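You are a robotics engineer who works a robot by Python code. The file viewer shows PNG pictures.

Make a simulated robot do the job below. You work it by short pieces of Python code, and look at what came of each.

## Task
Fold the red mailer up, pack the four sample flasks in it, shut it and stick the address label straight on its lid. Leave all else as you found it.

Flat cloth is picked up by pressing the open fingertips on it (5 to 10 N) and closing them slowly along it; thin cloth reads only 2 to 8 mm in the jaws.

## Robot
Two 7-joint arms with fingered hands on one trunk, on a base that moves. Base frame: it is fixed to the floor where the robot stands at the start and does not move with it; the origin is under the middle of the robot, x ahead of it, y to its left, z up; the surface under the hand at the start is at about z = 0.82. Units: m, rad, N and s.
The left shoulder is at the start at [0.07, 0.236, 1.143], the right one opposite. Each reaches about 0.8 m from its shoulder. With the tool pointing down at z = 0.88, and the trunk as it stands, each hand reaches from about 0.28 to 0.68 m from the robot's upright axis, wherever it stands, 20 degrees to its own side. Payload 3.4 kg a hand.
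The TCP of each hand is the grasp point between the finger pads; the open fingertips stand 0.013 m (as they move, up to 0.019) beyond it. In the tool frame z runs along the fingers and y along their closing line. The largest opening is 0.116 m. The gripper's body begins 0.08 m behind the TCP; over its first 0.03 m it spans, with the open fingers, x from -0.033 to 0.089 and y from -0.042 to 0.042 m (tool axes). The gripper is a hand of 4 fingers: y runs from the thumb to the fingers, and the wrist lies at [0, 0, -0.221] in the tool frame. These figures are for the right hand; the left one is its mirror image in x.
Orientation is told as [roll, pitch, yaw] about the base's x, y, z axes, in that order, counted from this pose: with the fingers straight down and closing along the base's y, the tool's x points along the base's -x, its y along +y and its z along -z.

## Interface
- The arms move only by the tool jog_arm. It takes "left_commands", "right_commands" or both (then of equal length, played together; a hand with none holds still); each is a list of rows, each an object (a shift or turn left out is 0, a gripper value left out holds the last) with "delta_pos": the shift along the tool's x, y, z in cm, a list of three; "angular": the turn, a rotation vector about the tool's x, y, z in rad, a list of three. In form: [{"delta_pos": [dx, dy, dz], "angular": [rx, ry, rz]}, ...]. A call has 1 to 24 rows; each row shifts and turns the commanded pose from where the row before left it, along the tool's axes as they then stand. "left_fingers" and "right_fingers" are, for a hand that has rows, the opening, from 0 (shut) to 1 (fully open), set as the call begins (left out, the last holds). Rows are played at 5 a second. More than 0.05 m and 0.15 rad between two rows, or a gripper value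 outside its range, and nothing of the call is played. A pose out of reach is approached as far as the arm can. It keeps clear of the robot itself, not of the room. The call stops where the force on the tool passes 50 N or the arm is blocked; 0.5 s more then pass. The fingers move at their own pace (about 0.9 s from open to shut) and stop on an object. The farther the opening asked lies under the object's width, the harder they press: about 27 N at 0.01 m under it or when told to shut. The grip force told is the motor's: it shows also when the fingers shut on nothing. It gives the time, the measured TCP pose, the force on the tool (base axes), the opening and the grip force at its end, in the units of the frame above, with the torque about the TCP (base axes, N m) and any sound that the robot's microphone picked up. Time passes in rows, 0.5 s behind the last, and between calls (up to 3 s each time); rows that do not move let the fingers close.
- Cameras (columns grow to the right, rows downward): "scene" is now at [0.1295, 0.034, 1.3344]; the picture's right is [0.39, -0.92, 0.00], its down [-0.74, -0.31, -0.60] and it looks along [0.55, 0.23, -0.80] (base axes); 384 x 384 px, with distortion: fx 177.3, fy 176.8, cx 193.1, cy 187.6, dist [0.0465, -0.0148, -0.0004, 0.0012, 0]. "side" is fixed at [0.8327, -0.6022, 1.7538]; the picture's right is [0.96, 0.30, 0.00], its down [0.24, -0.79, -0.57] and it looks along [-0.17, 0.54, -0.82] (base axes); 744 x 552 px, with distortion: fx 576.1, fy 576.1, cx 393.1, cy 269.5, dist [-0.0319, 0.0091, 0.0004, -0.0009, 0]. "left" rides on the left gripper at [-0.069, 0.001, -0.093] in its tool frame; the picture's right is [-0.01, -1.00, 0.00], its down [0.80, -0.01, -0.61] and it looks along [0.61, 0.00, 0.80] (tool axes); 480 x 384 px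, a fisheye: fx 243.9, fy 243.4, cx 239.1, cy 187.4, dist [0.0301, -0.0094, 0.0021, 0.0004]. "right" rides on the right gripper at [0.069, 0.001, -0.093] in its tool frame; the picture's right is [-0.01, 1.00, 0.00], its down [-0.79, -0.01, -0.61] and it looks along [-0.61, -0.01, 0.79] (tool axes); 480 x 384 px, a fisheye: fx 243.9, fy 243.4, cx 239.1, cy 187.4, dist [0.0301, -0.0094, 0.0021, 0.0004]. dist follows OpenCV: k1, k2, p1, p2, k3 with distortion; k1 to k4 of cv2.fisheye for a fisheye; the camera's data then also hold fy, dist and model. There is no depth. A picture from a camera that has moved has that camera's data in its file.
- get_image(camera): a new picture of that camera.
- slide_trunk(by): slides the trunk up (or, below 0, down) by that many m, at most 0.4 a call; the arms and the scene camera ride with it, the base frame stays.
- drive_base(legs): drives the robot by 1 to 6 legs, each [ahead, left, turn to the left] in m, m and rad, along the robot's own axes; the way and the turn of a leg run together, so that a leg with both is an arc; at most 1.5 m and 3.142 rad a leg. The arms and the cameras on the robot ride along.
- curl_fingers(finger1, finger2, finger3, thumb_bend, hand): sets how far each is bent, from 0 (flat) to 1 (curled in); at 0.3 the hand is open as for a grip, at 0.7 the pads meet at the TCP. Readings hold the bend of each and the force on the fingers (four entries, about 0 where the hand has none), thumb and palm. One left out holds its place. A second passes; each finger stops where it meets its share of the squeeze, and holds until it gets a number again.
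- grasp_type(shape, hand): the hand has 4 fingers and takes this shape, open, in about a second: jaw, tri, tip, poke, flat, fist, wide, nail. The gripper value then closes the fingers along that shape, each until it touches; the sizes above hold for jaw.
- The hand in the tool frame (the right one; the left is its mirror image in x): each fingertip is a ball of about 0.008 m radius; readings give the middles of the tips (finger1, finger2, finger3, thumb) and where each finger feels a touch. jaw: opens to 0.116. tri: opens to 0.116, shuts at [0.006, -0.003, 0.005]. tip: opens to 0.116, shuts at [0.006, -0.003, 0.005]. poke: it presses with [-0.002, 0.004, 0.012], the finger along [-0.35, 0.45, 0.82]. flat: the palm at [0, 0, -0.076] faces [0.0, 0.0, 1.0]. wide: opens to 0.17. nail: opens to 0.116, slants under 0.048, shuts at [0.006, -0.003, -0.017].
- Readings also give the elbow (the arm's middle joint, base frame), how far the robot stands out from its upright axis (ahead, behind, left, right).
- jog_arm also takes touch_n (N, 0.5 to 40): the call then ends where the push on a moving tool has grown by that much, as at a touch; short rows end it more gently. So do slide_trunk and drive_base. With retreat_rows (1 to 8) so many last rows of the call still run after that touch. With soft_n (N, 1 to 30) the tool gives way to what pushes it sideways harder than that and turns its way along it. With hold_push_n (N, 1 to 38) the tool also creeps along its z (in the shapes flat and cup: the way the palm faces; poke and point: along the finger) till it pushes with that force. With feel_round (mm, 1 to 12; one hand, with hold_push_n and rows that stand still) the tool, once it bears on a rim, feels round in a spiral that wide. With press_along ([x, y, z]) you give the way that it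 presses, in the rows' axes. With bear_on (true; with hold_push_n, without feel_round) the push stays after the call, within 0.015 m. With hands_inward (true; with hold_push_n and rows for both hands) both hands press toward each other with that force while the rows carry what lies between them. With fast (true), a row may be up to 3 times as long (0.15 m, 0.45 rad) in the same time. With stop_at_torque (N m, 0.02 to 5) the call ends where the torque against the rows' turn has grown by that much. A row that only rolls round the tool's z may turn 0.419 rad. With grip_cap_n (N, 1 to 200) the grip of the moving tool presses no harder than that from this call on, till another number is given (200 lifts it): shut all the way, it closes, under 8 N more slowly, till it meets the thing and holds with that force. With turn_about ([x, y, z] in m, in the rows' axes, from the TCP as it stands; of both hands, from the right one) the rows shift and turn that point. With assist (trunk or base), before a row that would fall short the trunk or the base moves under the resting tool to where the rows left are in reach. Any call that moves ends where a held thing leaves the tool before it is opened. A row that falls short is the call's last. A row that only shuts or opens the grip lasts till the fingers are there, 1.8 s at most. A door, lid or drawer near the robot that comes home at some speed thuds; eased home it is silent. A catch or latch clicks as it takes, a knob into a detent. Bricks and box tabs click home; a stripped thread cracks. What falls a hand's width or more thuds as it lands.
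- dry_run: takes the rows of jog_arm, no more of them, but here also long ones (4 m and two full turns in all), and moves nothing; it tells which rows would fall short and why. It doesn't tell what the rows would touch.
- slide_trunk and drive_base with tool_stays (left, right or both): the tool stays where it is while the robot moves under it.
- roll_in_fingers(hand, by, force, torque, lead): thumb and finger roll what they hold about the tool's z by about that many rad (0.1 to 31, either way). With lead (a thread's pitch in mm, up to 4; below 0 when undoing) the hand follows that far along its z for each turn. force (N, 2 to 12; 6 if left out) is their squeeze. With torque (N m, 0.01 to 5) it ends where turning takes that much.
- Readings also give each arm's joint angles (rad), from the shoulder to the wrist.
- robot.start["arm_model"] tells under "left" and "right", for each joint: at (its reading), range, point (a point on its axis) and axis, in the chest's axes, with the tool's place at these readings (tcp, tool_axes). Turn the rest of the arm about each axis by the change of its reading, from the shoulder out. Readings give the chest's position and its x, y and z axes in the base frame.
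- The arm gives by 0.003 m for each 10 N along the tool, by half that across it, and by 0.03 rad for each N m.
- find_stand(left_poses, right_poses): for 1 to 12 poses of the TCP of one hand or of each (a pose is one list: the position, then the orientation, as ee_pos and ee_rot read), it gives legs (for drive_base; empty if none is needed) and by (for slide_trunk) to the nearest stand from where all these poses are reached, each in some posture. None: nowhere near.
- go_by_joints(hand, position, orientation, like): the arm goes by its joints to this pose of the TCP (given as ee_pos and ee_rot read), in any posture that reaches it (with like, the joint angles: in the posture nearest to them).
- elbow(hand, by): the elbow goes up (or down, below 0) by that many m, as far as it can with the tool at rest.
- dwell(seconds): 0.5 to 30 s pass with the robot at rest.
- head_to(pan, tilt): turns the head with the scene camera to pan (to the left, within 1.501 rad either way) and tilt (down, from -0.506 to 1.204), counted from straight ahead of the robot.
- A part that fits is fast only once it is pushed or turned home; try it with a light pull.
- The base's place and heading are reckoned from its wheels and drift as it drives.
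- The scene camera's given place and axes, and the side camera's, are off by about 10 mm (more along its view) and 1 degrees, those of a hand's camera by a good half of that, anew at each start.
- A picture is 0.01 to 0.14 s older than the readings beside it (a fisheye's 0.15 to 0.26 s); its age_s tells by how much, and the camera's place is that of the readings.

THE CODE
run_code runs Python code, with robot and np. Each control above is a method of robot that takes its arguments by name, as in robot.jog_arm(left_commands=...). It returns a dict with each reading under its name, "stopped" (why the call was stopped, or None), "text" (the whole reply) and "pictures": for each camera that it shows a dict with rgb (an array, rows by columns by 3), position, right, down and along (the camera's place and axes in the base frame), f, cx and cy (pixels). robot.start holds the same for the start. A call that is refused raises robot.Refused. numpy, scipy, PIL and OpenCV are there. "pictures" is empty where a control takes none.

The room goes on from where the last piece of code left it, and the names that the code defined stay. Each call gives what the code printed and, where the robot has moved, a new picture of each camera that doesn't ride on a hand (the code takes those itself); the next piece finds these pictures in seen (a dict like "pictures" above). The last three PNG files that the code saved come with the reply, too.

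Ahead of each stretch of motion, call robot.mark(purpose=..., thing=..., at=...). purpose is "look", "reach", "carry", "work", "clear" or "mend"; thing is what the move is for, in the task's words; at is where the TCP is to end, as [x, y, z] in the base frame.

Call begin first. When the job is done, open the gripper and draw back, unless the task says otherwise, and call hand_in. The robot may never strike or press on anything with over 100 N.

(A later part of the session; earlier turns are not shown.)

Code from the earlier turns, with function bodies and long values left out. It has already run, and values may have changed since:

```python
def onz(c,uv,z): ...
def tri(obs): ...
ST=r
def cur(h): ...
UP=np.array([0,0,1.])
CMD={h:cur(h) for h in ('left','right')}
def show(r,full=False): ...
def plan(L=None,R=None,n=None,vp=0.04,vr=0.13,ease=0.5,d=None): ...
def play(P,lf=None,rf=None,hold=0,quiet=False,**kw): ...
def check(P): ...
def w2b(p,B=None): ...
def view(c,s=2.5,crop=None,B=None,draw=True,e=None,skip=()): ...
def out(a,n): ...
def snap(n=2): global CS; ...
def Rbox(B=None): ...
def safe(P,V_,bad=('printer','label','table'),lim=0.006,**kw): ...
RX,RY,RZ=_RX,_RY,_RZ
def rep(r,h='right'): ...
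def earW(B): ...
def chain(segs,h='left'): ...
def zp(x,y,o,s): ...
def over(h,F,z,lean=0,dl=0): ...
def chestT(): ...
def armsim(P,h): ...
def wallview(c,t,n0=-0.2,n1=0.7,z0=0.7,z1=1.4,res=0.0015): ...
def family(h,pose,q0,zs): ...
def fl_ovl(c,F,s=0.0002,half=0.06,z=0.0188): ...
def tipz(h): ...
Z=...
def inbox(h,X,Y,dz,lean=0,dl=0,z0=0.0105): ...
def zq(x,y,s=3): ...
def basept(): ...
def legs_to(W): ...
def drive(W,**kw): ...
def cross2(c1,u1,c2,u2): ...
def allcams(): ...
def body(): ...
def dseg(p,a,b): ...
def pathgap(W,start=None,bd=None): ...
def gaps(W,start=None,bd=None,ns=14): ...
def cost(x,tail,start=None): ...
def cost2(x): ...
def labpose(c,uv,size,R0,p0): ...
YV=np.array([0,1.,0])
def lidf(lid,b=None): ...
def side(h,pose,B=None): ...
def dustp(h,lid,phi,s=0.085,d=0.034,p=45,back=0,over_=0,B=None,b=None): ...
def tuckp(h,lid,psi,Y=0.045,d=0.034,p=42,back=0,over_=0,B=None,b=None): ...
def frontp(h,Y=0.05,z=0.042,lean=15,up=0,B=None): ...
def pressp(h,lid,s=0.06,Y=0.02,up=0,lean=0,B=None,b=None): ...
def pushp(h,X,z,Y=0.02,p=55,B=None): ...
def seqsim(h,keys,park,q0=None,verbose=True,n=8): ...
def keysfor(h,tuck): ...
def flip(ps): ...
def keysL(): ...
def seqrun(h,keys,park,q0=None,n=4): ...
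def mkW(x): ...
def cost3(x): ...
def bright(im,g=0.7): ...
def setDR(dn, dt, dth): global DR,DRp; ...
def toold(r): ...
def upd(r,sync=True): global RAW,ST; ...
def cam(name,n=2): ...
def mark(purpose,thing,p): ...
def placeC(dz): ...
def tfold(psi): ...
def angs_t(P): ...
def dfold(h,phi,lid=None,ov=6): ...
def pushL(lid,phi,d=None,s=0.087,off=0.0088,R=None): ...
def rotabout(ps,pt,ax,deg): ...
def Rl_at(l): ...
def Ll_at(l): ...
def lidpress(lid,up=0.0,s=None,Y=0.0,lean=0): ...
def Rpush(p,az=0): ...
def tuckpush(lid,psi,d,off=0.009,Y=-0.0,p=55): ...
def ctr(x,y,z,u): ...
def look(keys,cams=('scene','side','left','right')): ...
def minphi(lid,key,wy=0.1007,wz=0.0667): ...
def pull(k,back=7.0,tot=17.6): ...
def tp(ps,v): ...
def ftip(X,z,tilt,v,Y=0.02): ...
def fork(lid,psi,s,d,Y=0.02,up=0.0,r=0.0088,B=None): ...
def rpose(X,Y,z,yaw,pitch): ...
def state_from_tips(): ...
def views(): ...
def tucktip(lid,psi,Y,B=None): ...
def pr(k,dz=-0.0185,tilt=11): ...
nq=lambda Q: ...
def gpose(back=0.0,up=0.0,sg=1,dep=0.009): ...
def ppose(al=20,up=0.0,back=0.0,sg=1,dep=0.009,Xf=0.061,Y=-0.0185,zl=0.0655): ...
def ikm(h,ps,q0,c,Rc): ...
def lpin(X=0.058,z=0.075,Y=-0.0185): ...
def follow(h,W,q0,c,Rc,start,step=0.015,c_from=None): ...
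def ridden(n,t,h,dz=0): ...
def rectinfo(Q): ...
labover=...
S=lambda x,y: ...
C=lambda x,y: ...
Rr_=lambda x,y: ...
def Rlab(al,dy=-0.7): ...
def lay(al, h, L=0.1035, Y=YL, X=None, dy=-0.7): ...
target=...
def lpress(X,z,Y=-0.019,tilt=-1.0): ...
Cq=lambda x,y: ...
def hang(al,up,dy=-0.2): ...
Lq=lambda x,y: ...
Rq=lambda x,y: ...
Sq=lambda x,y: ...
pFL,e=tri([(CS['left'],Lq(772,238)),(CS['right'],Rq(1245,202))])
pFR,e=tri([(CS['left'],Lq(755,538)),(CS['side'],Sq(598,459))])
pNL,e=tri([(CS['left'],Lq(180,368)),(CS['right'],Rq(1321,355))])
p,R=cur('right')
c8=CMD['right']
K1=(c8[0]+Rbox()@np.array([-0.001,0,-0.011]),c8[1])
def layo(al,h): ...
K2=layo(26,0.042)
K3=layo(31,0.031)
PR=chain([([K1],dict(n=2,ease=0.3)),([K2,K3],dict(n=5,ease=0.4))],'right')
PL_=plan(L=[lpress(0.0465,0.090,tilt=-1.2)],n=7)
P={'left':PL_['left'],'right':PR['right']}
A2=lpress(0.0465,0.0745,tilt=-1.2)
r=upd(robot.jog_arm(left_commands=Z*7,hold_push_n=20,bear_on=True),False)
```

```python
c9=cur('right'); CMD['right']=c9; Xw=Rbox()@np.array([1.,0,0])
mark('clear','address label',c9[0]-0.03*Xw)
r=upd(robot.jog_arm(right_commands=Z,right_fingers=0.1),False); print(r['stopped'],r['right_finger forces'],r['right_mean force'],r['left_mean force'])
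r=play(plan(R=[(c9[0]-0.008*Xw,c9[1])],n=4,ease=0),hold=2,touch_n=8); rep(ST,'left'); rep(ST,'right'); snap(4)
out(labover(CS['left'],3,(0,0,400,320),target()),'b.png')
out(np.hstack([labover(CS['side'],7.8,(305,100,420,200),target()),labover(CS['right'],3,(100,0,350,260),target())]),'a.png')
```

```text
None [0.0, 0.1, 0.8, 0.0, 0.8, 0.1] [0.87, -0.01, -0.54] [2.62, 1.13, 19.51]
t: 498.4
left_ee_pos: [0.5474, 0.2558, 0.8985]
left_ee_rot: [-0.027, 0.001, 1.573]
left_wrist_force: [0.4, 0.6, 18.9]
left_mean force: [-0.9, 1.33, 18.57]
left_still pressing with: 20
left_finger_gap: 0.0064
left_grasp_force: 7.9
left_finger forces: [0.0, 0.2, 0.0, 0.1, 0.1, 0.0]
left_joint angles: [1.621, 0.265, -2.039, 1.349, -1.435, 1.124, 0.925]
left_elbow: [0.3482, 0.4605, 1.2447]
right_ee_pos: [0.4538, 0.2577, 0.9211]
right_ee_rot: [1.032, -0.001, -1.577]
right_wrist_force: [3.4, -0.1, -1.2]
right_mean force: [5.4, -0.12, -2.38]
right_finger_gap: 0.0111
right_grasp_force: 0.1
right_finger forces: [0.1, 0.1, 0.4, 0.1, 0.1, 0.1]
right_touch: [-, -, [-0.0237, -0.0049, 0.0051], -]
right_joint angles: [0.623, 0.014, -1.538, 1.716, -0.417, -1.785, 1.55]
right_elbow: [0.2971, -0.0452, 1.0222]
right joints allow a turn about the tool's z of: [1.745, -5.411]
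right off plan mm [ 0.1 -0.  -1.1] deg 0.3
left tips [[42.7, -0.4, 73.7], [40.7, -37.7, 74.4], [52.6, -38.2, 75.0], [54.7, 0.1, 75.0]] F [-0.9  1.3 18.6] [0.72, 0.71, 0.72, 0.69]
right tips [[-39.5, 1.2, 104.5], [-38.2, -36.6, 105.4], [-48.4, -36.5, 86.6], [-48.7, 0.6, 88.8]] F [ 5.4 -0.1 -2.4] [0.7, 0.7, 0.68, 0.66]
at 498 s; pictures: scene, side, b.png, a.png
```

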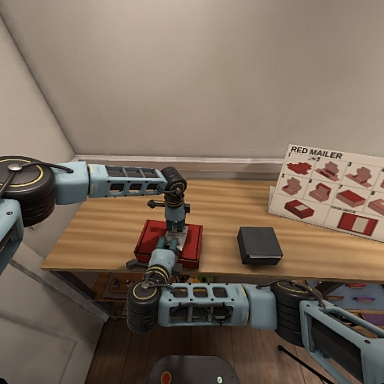

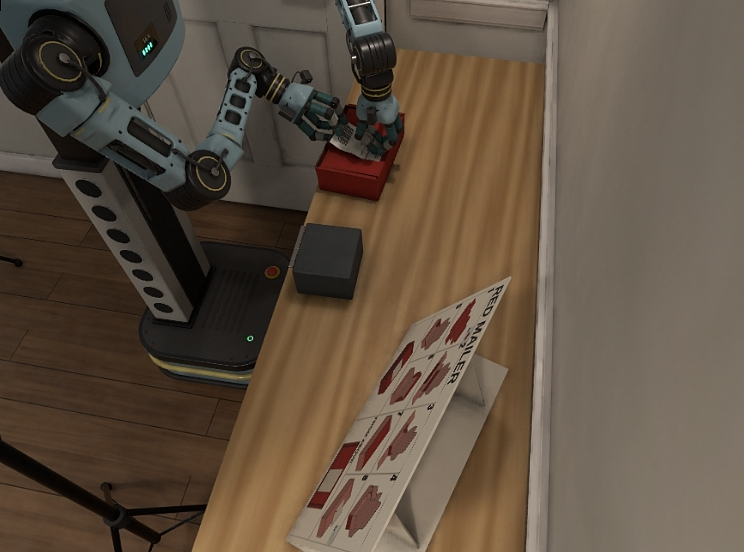

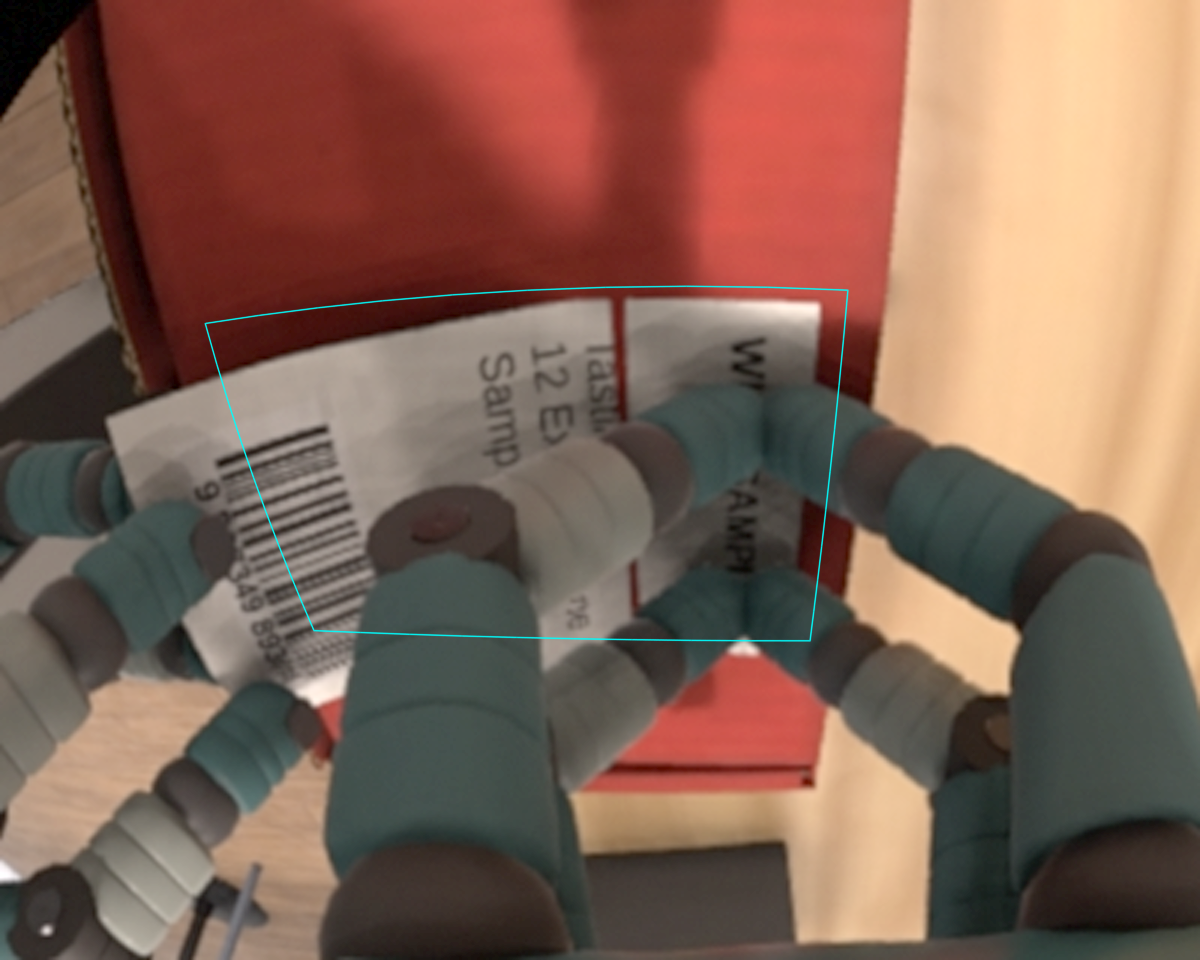

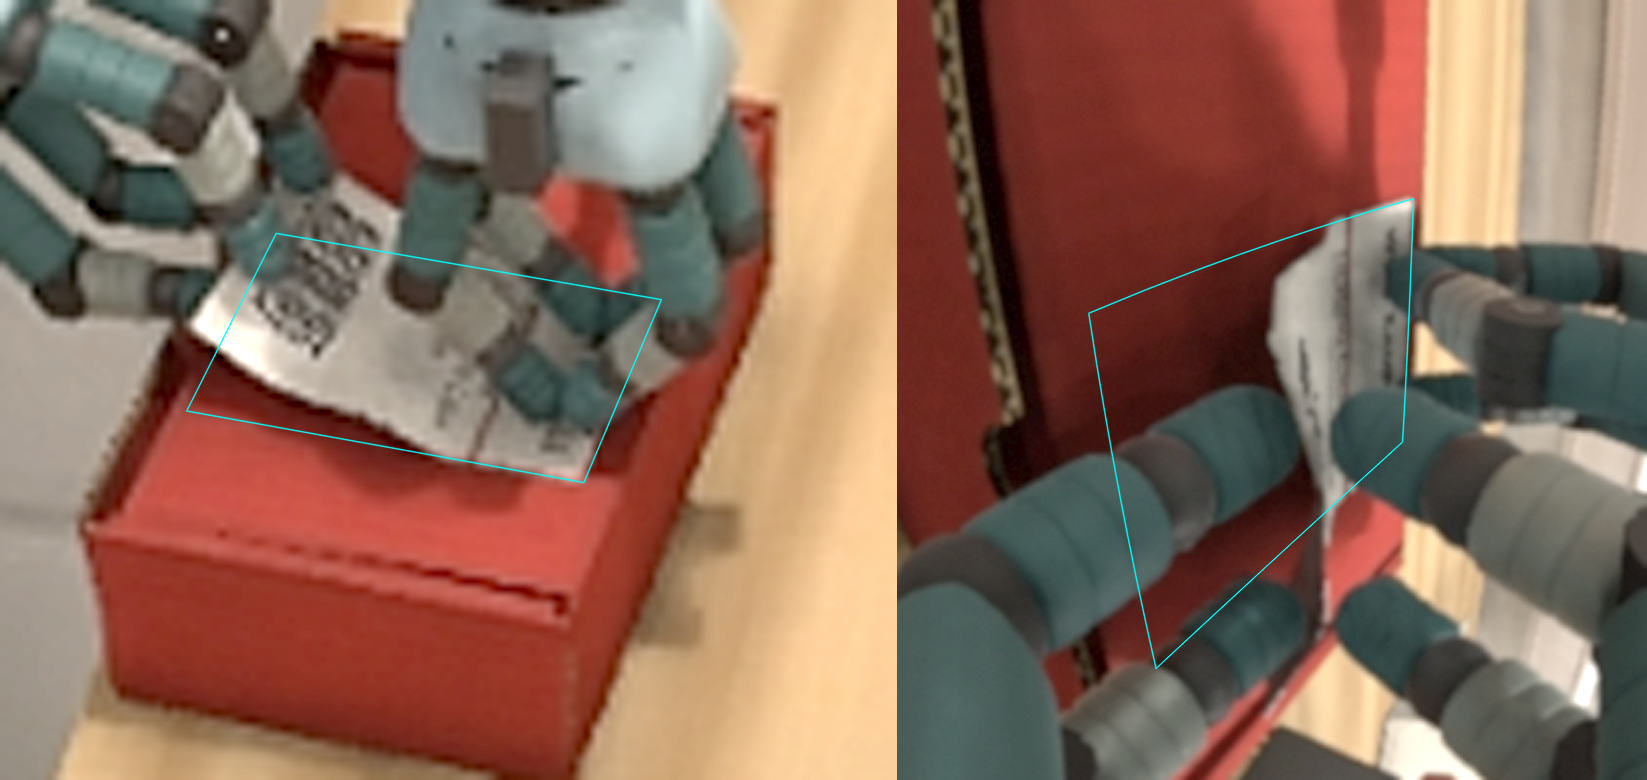

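```python
snap(6)
g=lambda a:np.clip((a/255.)**0.7*255,0,255).astype(np.uint8)
out(np.hstack([g(view(CS['right'],5,(170,55,300,260),draw=False)),g(view(CS['left'],6,(0,105,140,276),draw=False))[:1025]]),'b.png')
out(bright(view(CS['side'],18,(315,115,390,170),draw=False)),'a.png')
```

```text
at 498 s; pictures: b.png, a.png
```

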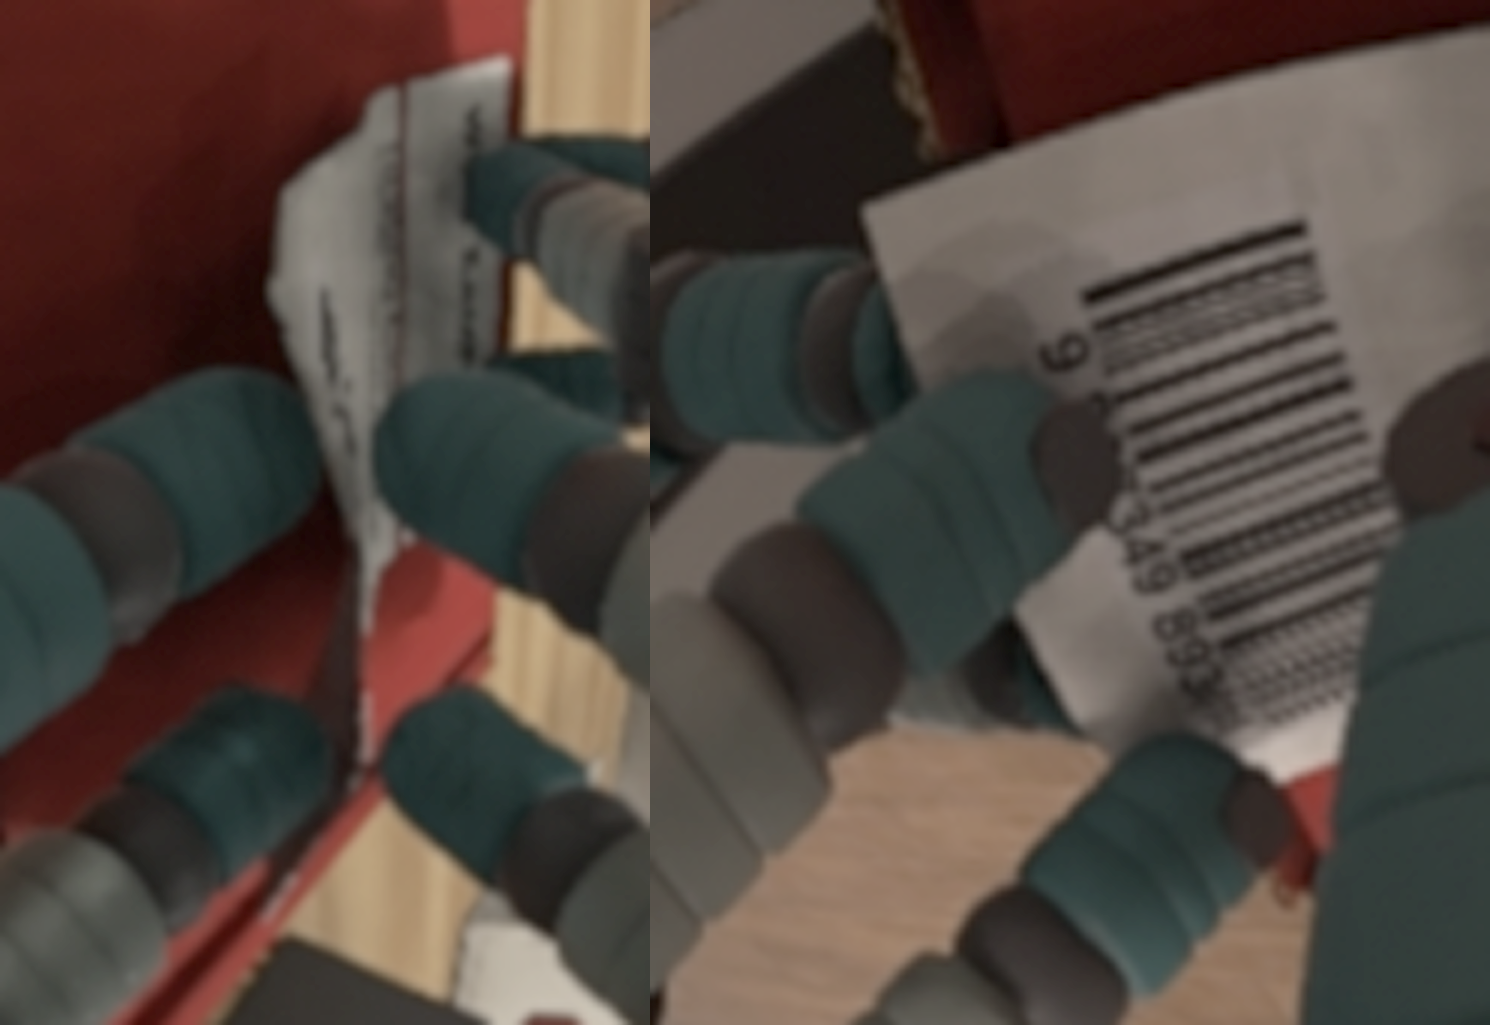

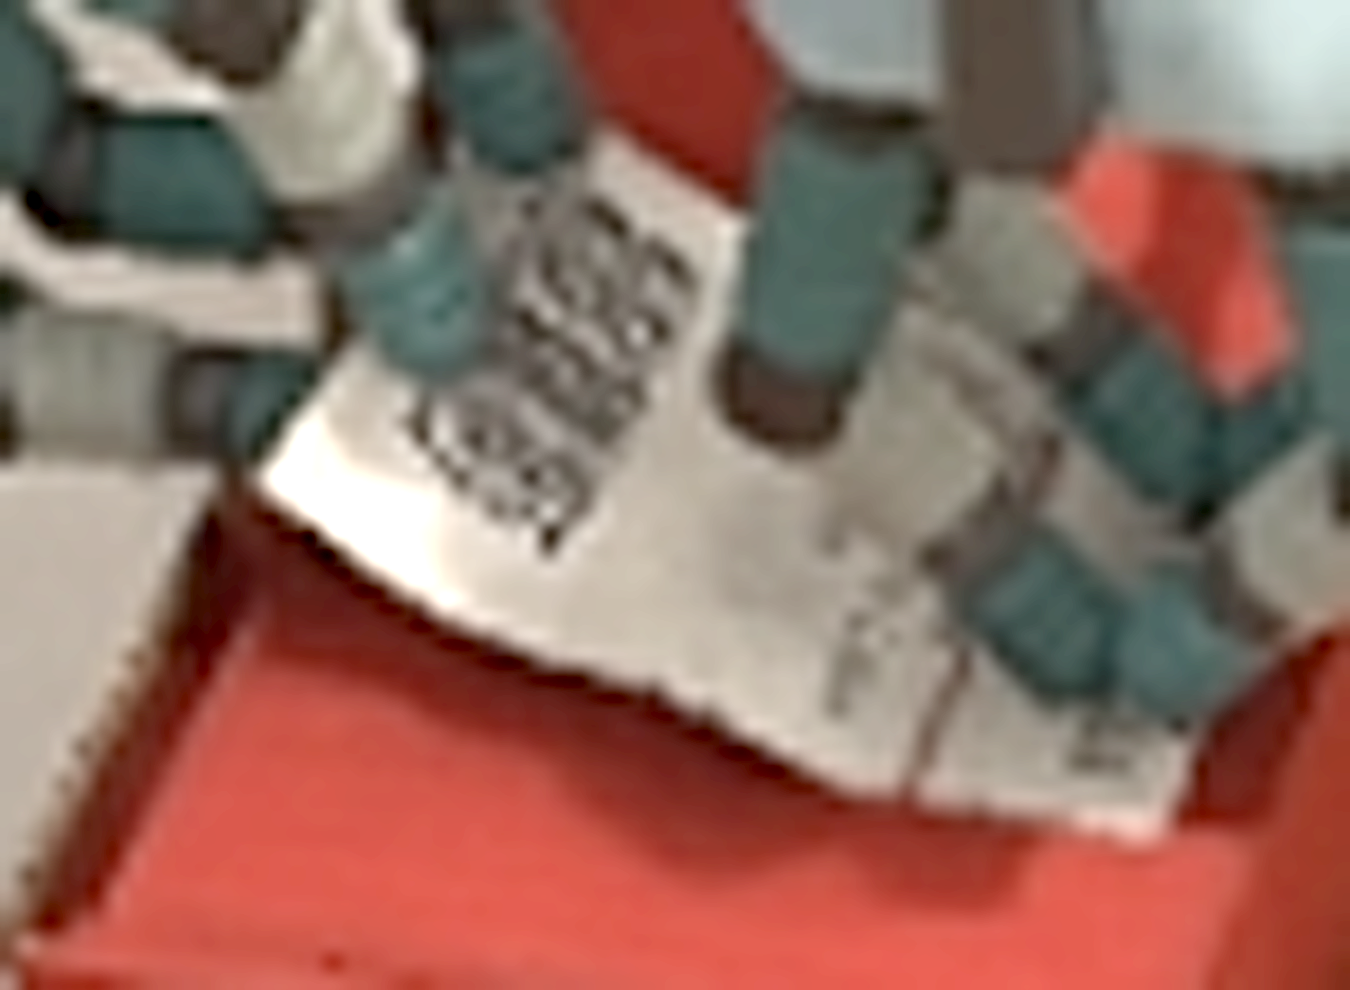

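```python
c10=CMD['right']
r=play(plan(R=[(c10[0]-0.02*Xw,c10[1])],n=6,ease=0),hold=2,touch_n=8); rep(ST,'left'); rep(ST,'right'); snap(4)
out(labover(CS['left'],3,(0,0,400,320),target()),'b.png')
out(np.hstack([labover(CS['side'],7.8,(305,100,420,200),target()),labover(CS['right'],3,(100,0,350,260),target())]),'a.png')
```

```text
t: 501.0
left_ee_pos: [0.5471, 0.2558, 0.8985]
left_ee_rot: [-0.027, 0.001, 1.572]
left_wrist_force: [-1.1, 1.0, 21.3]
left_mean force: [-0.65, 1.06, 20.5]
left_still pressing with: 20
left_finger_gap: 0.0062
left_grasp_force: 7.7
left_finger forces: [0.0, 0.0, 0.1, 0.1, 14.1, 0.0]
left_touch: [-, -, -, [-0.0194, -0.0048, 0.0075]]
left_joint angles: [1.62, 0.264, -2.037, 1.342, -1.433, 1.124, 0.922]
left_elbow: [0.3482, 0.4605, 1.2447]
right_ee_pos: [0.434, 0.2566, 0.9217]
right_ee_rot: [1.03, -0.003, -1.576]
right_wrist_force: [0.1, 0.6, -0.6]
right_mean force: [-0.15, -0.13, 0.13]
right_finger_gap: 0.0121
right_grasp_force: 0.1
right_finger forces: [0.1, 0.0, 0.0, 0.0, 0.0, 0.0]
right_joint angles: [0.597, 0.002, -1.562, 1.74, -0.443, -1.827, 1.553]
right_elbow: [0.2901, -0.0415, 1.0145]
right joints allow a turn about the tool's z of: [1.745, -5.411]
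right off plan mm [ 0.3 -1.2 -0.5] deg 0.2
left tips [[42.5, -0.4, 73.7], [40.4, -37.7, 74.4], [52.3, -38.2, 75.0], [54.4, 0.1, 75.0]] F [-0.7  1.1 20.5] [0.72, 0.71, 0.72, 0.69]
right tips [[-54.2, 0.6, 108.9], [-53.7, -37.8, 109.0], [-68.3, -37.4, 85.4], [-68.9, -1.1, 85.3]] F [-0.2 -0.1  0.1] [0.66, 0.66, 0.66, 0.65]
at 501 s; pictures: scene, side, b.png, a.png
```

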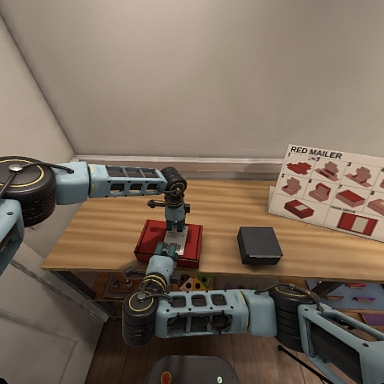

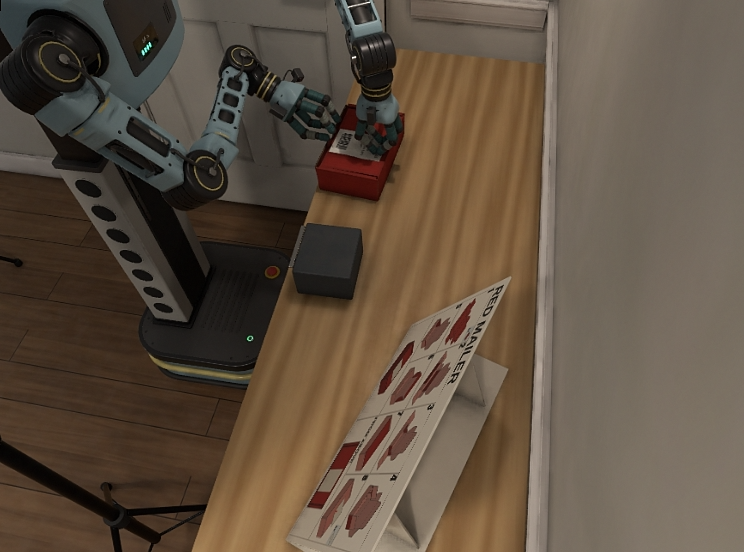

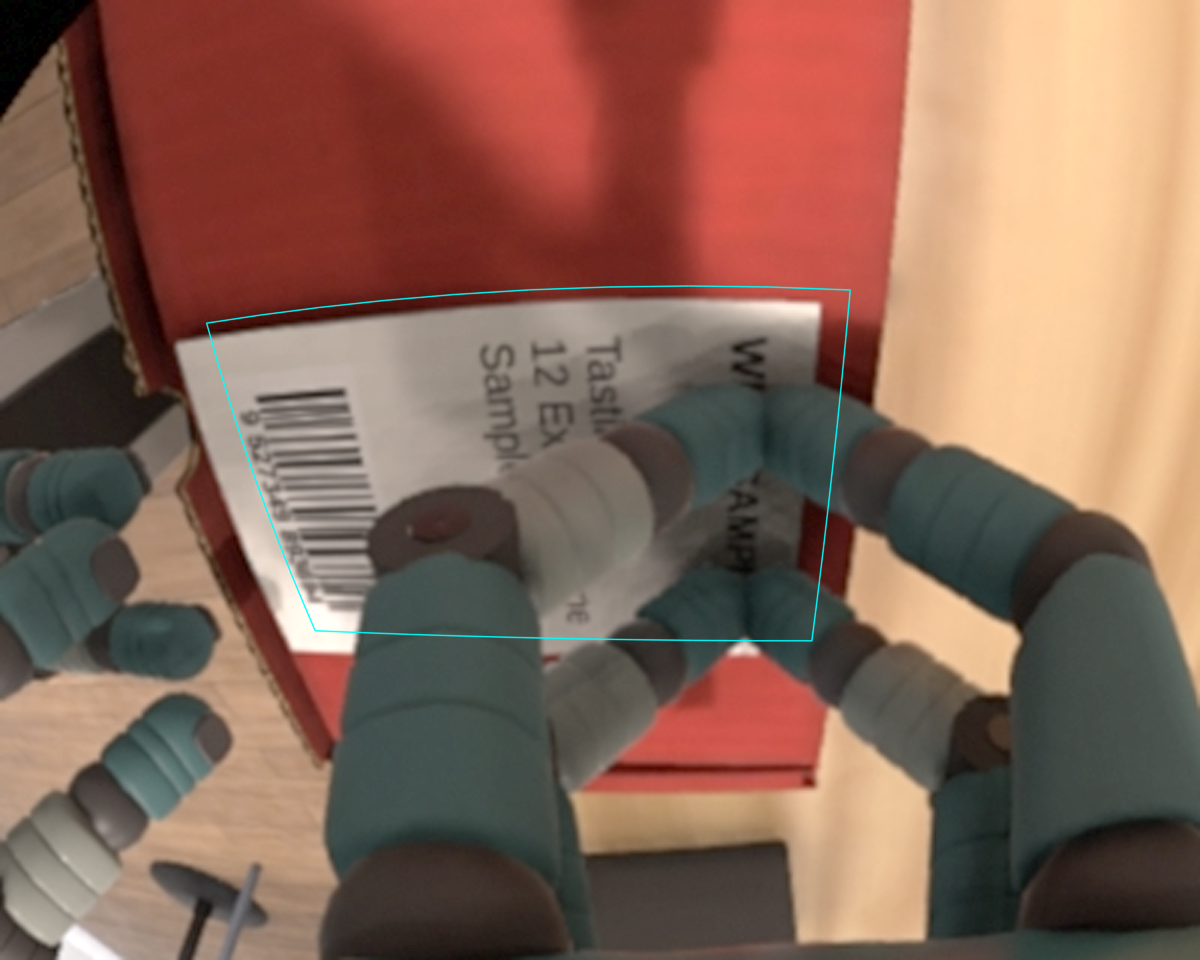

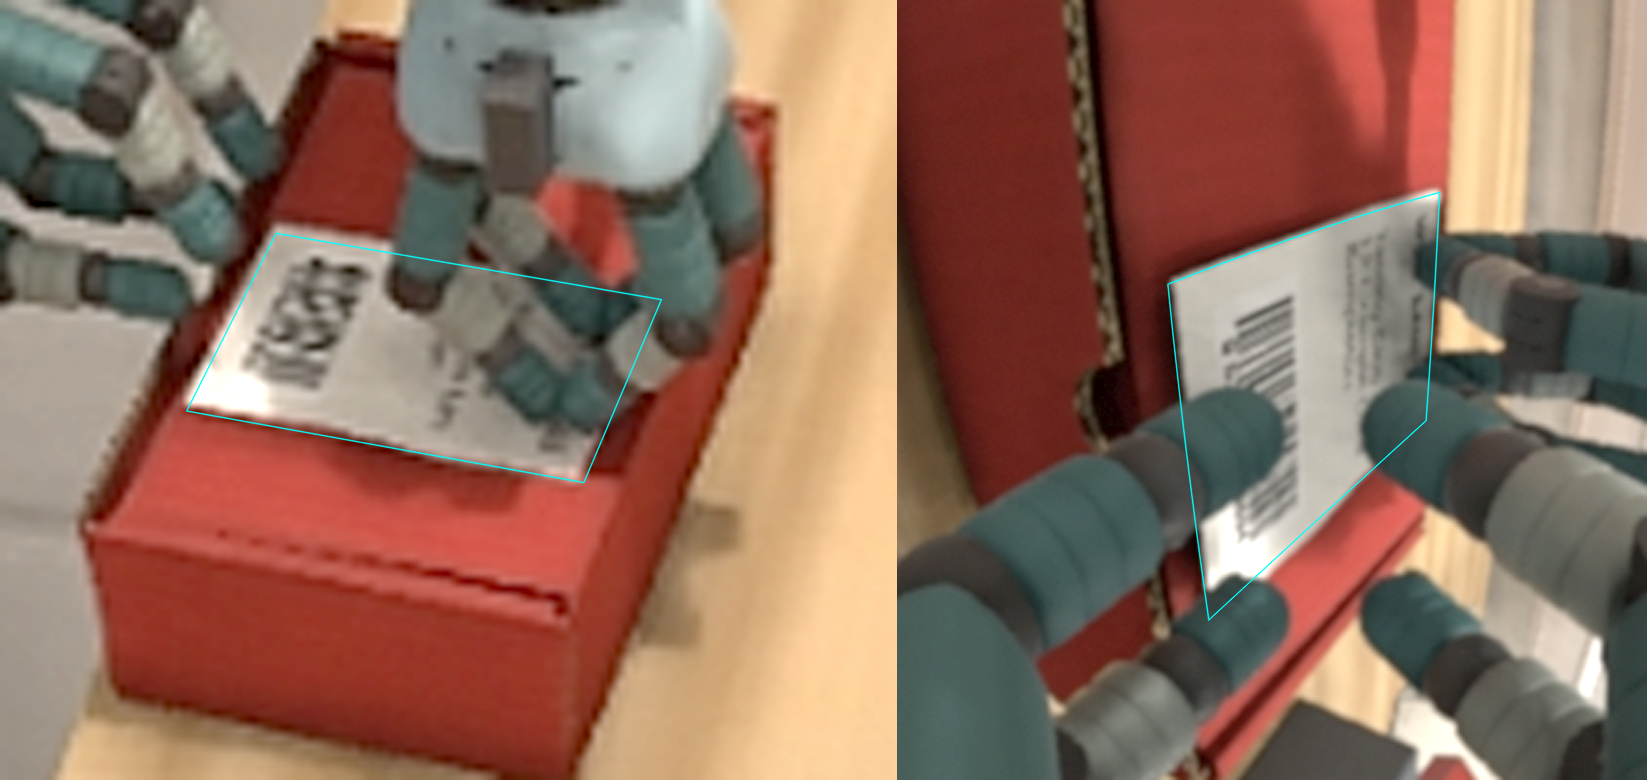

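```python
cr=cur('right'); cl=cur('left'); CMD['right']=cr; CMD['left']=cl
Yw=Rbox()@YV
WR=[(cr[0]-0.012*Xw+0.018*UP-0.03*Yw,cr[1]),(cr[0]-0.02*Xw+0.035*UP-0.15*Yw,RZ(10)@cr[1])]
P=plan(L=[lpress(0.040,0.092,Y=-0.017,tilt=-1.4)],R=WR,n=6)
if check(P) and safe(P,{'left':0.03,'right':0.1},show=0.012):
    mark('clear','address label',WR[-1][0])
    r=play(P,hold=1); rep(ST,'left'); snap(4)
    out(labover(CS['left'],3,(0,0,400,320),target()),'b.png')
    out(np.hstack([labover(CS['side'],7.8,(305,100,420,200),target()),bright(view(CS['right'],2.03,draw=False))[:780]]),'a.png')
```

```text
6 rows: every row is in reach
{'l b:f-cmid': (0.0076, 0), 'l b:f-ctip': (0.0063, 0), 'l b:f-omid': (0.0076, 0), 'l b:f-otip': (0.0063, 0), 'l lid:f+cmid': (0.0066, 0), 'l lid:f+ctip': (0.0002, 0), 'l lid:f-cmid': (0.0067, 0), 'l lid:f-ctip': (0.0003, 0), 'l lid:f+omid': (0.0067, 0), 'l lid:f+otip': (0.0002, 0), 'l lid:f-omid': (0.0068, 0), 'l lid:f-otip': (0.0003, 0), 'hands': (0.0472, 0, 'f+cmid', 'f+ctip')}
STOPPED: stopped in row 6 (left hand): the held thing left the tool; the commanded pose is now the measured one
t: 502.4
left_ee_pos: [0.5424, 0.2594, 0.903]
left_ee_rot: [-0.02, 0.004, 1.573]
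left_wrist_force: [0.5, -0.2, 0.1]
left_finger_gap: 0.0047
left_grasp_force: 6.4
left_finger forces: [0.0, 0.1, 0.0, 0.0, 0.0, 0.0]
left_joint angles: [1.639, 0.286, -2.037, 1.391, -1.435, 1.131, 0.944]
left_elbow: [0.3462, 0.4665, 1.2484]
right_ee_pos: [0.4158, 0.1776, 0.9507]
right_ee_rot: [1.024, -0.003, -1.486]
right_wrist_force: [0.1, 0.5, 0.1]
right_finger_gap: 0.0121
right_grasp_force: 0.2
right_finger forces: [0.0, 0.0, 0.0, 0.1, 0.1, 0.1]
right_joint angles: [0.611, 0.335, -1.599, 2.194, -0.447, -1.873, 1.491]
right_elbow: [0.2987, -0.1336, 1.0212]
left joints allow a turn about the tool's z of: [3.84, -2.094]
right joints allow a turn about the tool's z of: [2.094, -5.236]
stopped in row 6 (left hand): the held thing left the tool; the commanded pose is now the measured one
left off plan mm [  3.    1.4 -15.8] deg 0.4
right off plan mm [ 0.7 71.  -6. ] deg 4.9
left tips [[38.1, 3.1, 77.8], [36.2, -34.7, 78.1], [49.4, -35.0, 79.1], [50.5, 3.4, 78.4]] F [ 0.5 -0.2  0.1] [0.72, 0.71, 0.71, 0.69]
at 502 s; pictures: scene, side, b.png, a.png
```

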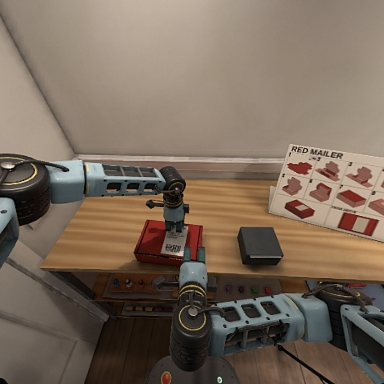

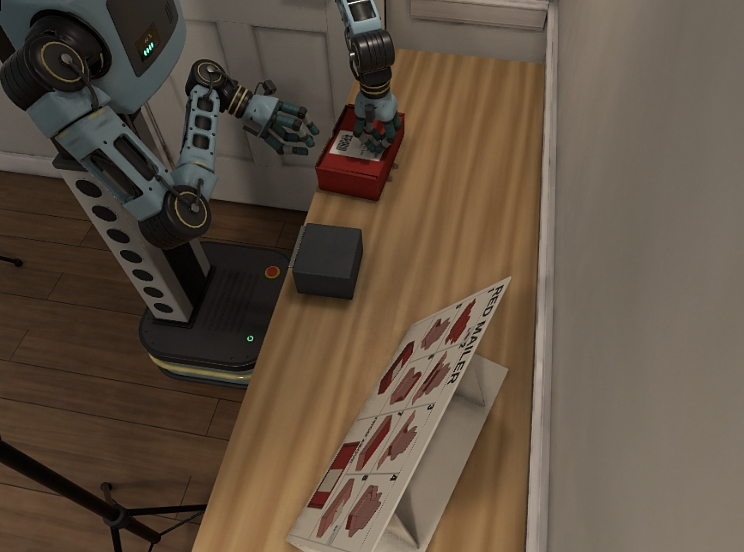

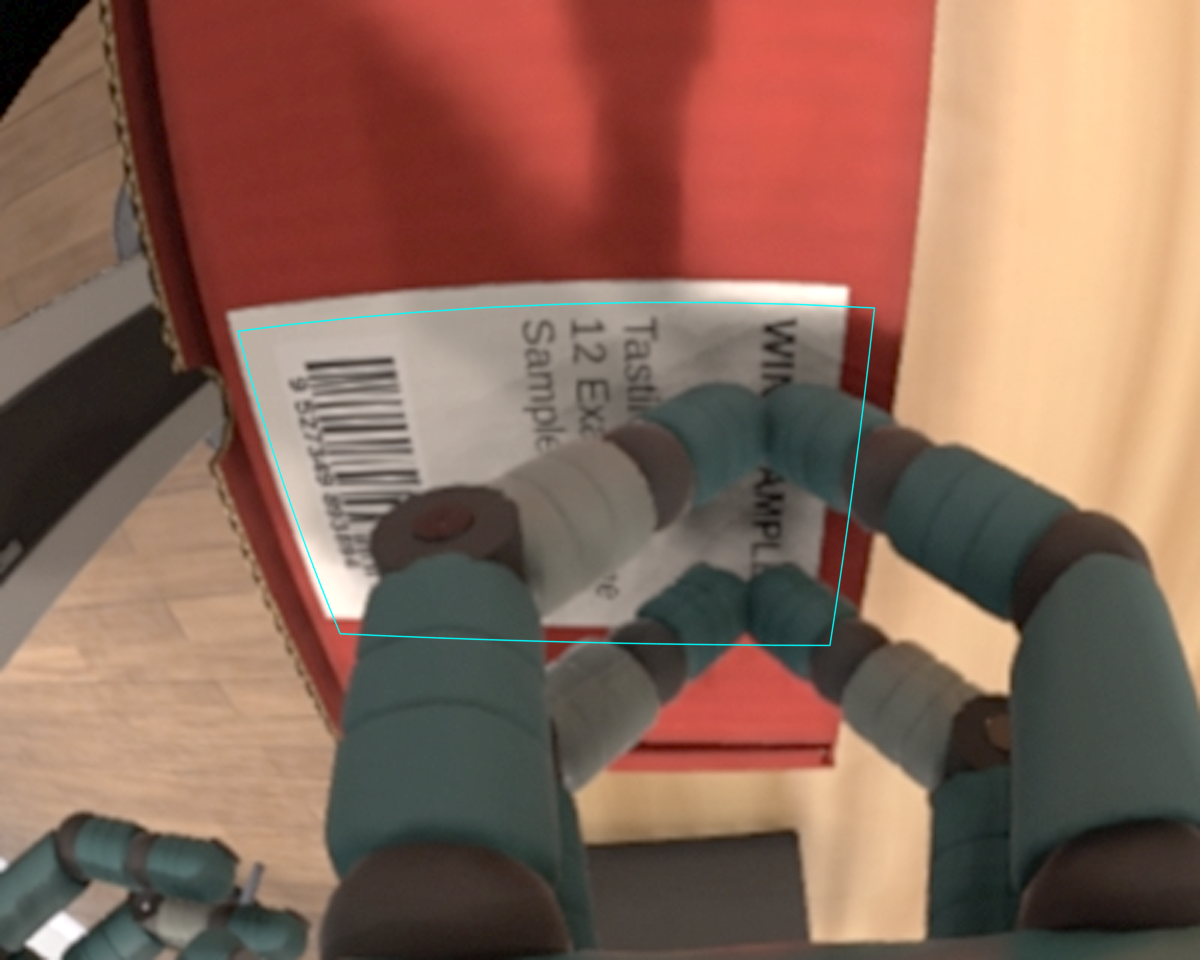

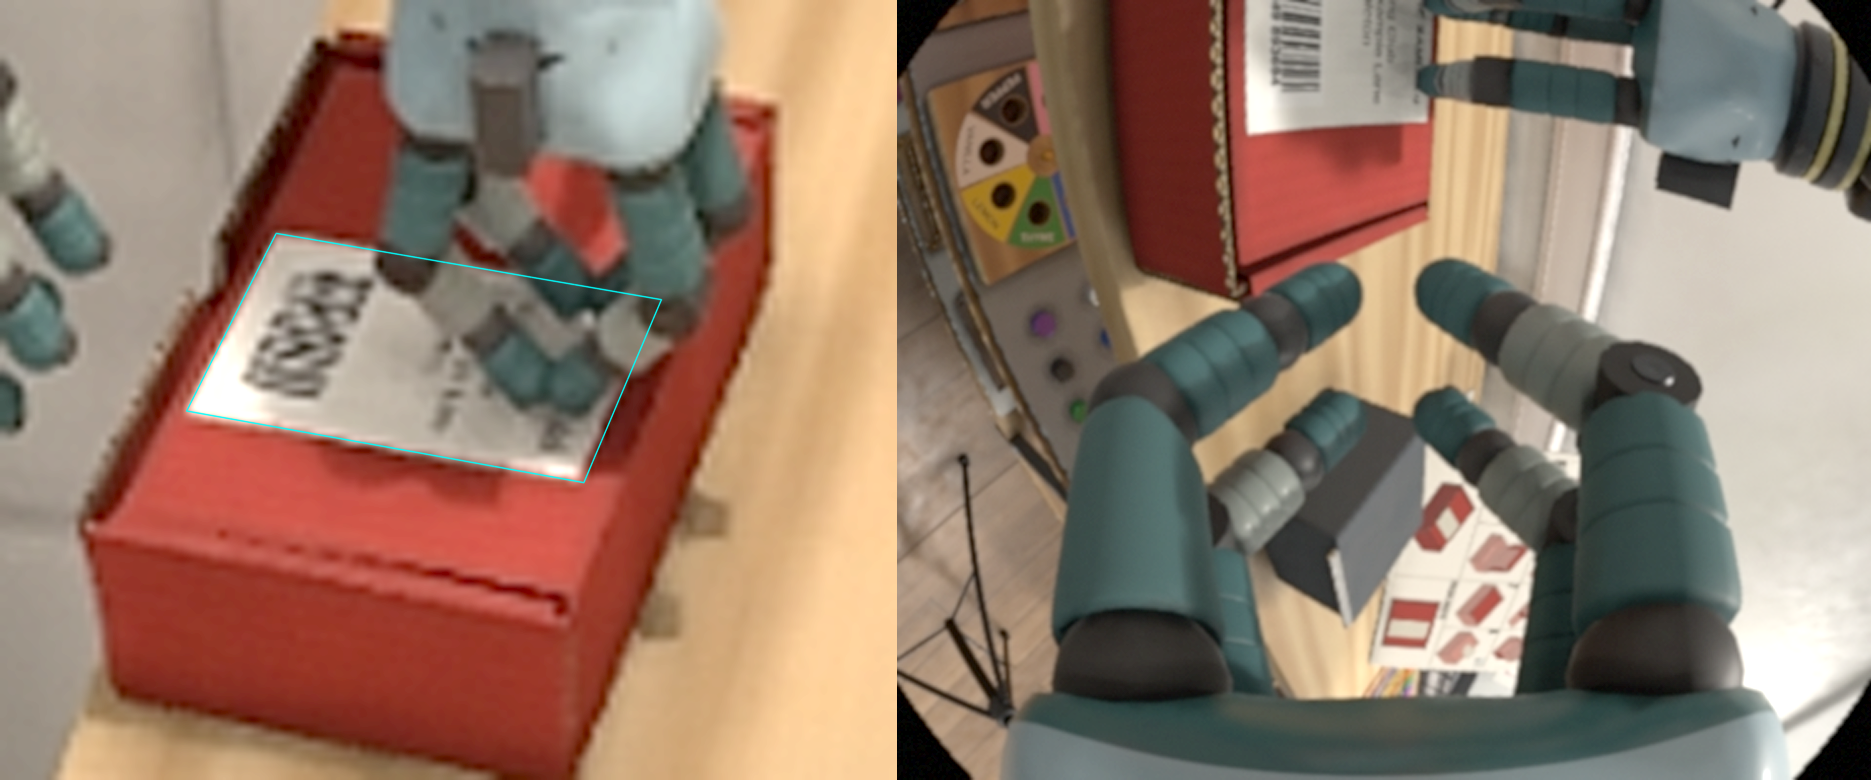

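```python
def dab(X,Y,zp_=0.0695,tilt=-1.6):
    return [lpress(X,0.083,Y=Y,tilt=tilt)],[lpress(X,zp_,Y=Y,tilt=tilt)]
up_,dn_=dab(0.014,-0.0095)
PLs=chain([([lpress(0.032,0.086,Y=-0.013,tilt=-1.5)]+up_,dict(n=3,ease=0.3)),(dn_,dict(n=3,ease=0.5))])
PRs=plan(R=[WR[-1]],n=6)
P={'left':PLs['left'],'right':PRs['right']}
if check(P) and safe(P,{'left':0.36,'right':0.1},show=-0.02):
    mark('work','address label',lpress(0.014,0.0735,Y=-0.0095)[0])
    r=play(P,lf=0.36,hold=3); rep(ST,'left'); snap(4)
    out(labover(CS['left'],3,(0,0,480,320),target()),'b.png')
    out(labover(CS['side'],7.8,(305,100,420,200),target()),'a.png')
```

```text
6 rows: every row is in reach
{'hands': (0.0606, 0, 'f+omid', 'f+ctip')}
t: 505.2
left_ee_pos: [0.5133, 0.2641, 0.9003]
left_ee_rot: [-0.037, 0.0, 1.569]
left_wrist_force: [-0.9, -0.5, 7.6]
left_mean force: [-0.48, -0.37, 7.62]
left_finger_gap: 0.041
left_grasp_force: 0.1
left_finger forces: [1.0, 0.0, 3.4, 0.0, 3.9, 0.1]
left_touch: [[-0.0181, 0.0319, 0.014], -, [0.0187, -0.0307, 0.0147], [-0.0183, -0.0314, 0.0137]]
left_joint angles: [1.669, 0.361, -2.068, 1.566, -1.503, 1.091, 1.052]
left_elbow: [0.3384, 0.4857, 1.2523]
right_ee_pos: [0.4129, 0.1058, 0.956]
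right_ee_rot: [1.031, 0.001, -1.404]
right_wrist_force: [0.1, -1.3, -0.4]
right_mean force: [0.02, -0.04, -0.11]
right_finger_gap: 0.0121
right_grasp_force: 0.0
right_finger forces: [0.0, 0.0, 0.0, 0.0, 0.0, 0.0]
right_joint angles: [0.627, 0.684, -1.646, 2.449, -0.461, -1.731, 1.515]
right_elbow: [0.2934, -0.2218, 1.0529]
left joints allow a turn about the tool's z of: [4.014, -1.92]
right joints allow a turn about the tool's z of: [2.094, -5.411]
left off plan mm [-0.  -1.5  4. ] deg 0.5
right off plan mm [-0.8 -0.9 -0.7] deg 0.3
left tips [[-14.9, 8.2, 72.3], [-15.6, -29.9, 73.8], [43.3, -30.1, 75.1], [42.3, 8.1, 74.7]] F [-0.5 -0.4  7.6] [0.56, 0.55, 0.56, 0.56]
at 505 s; pictures: scene, side, b.png, a.png
```

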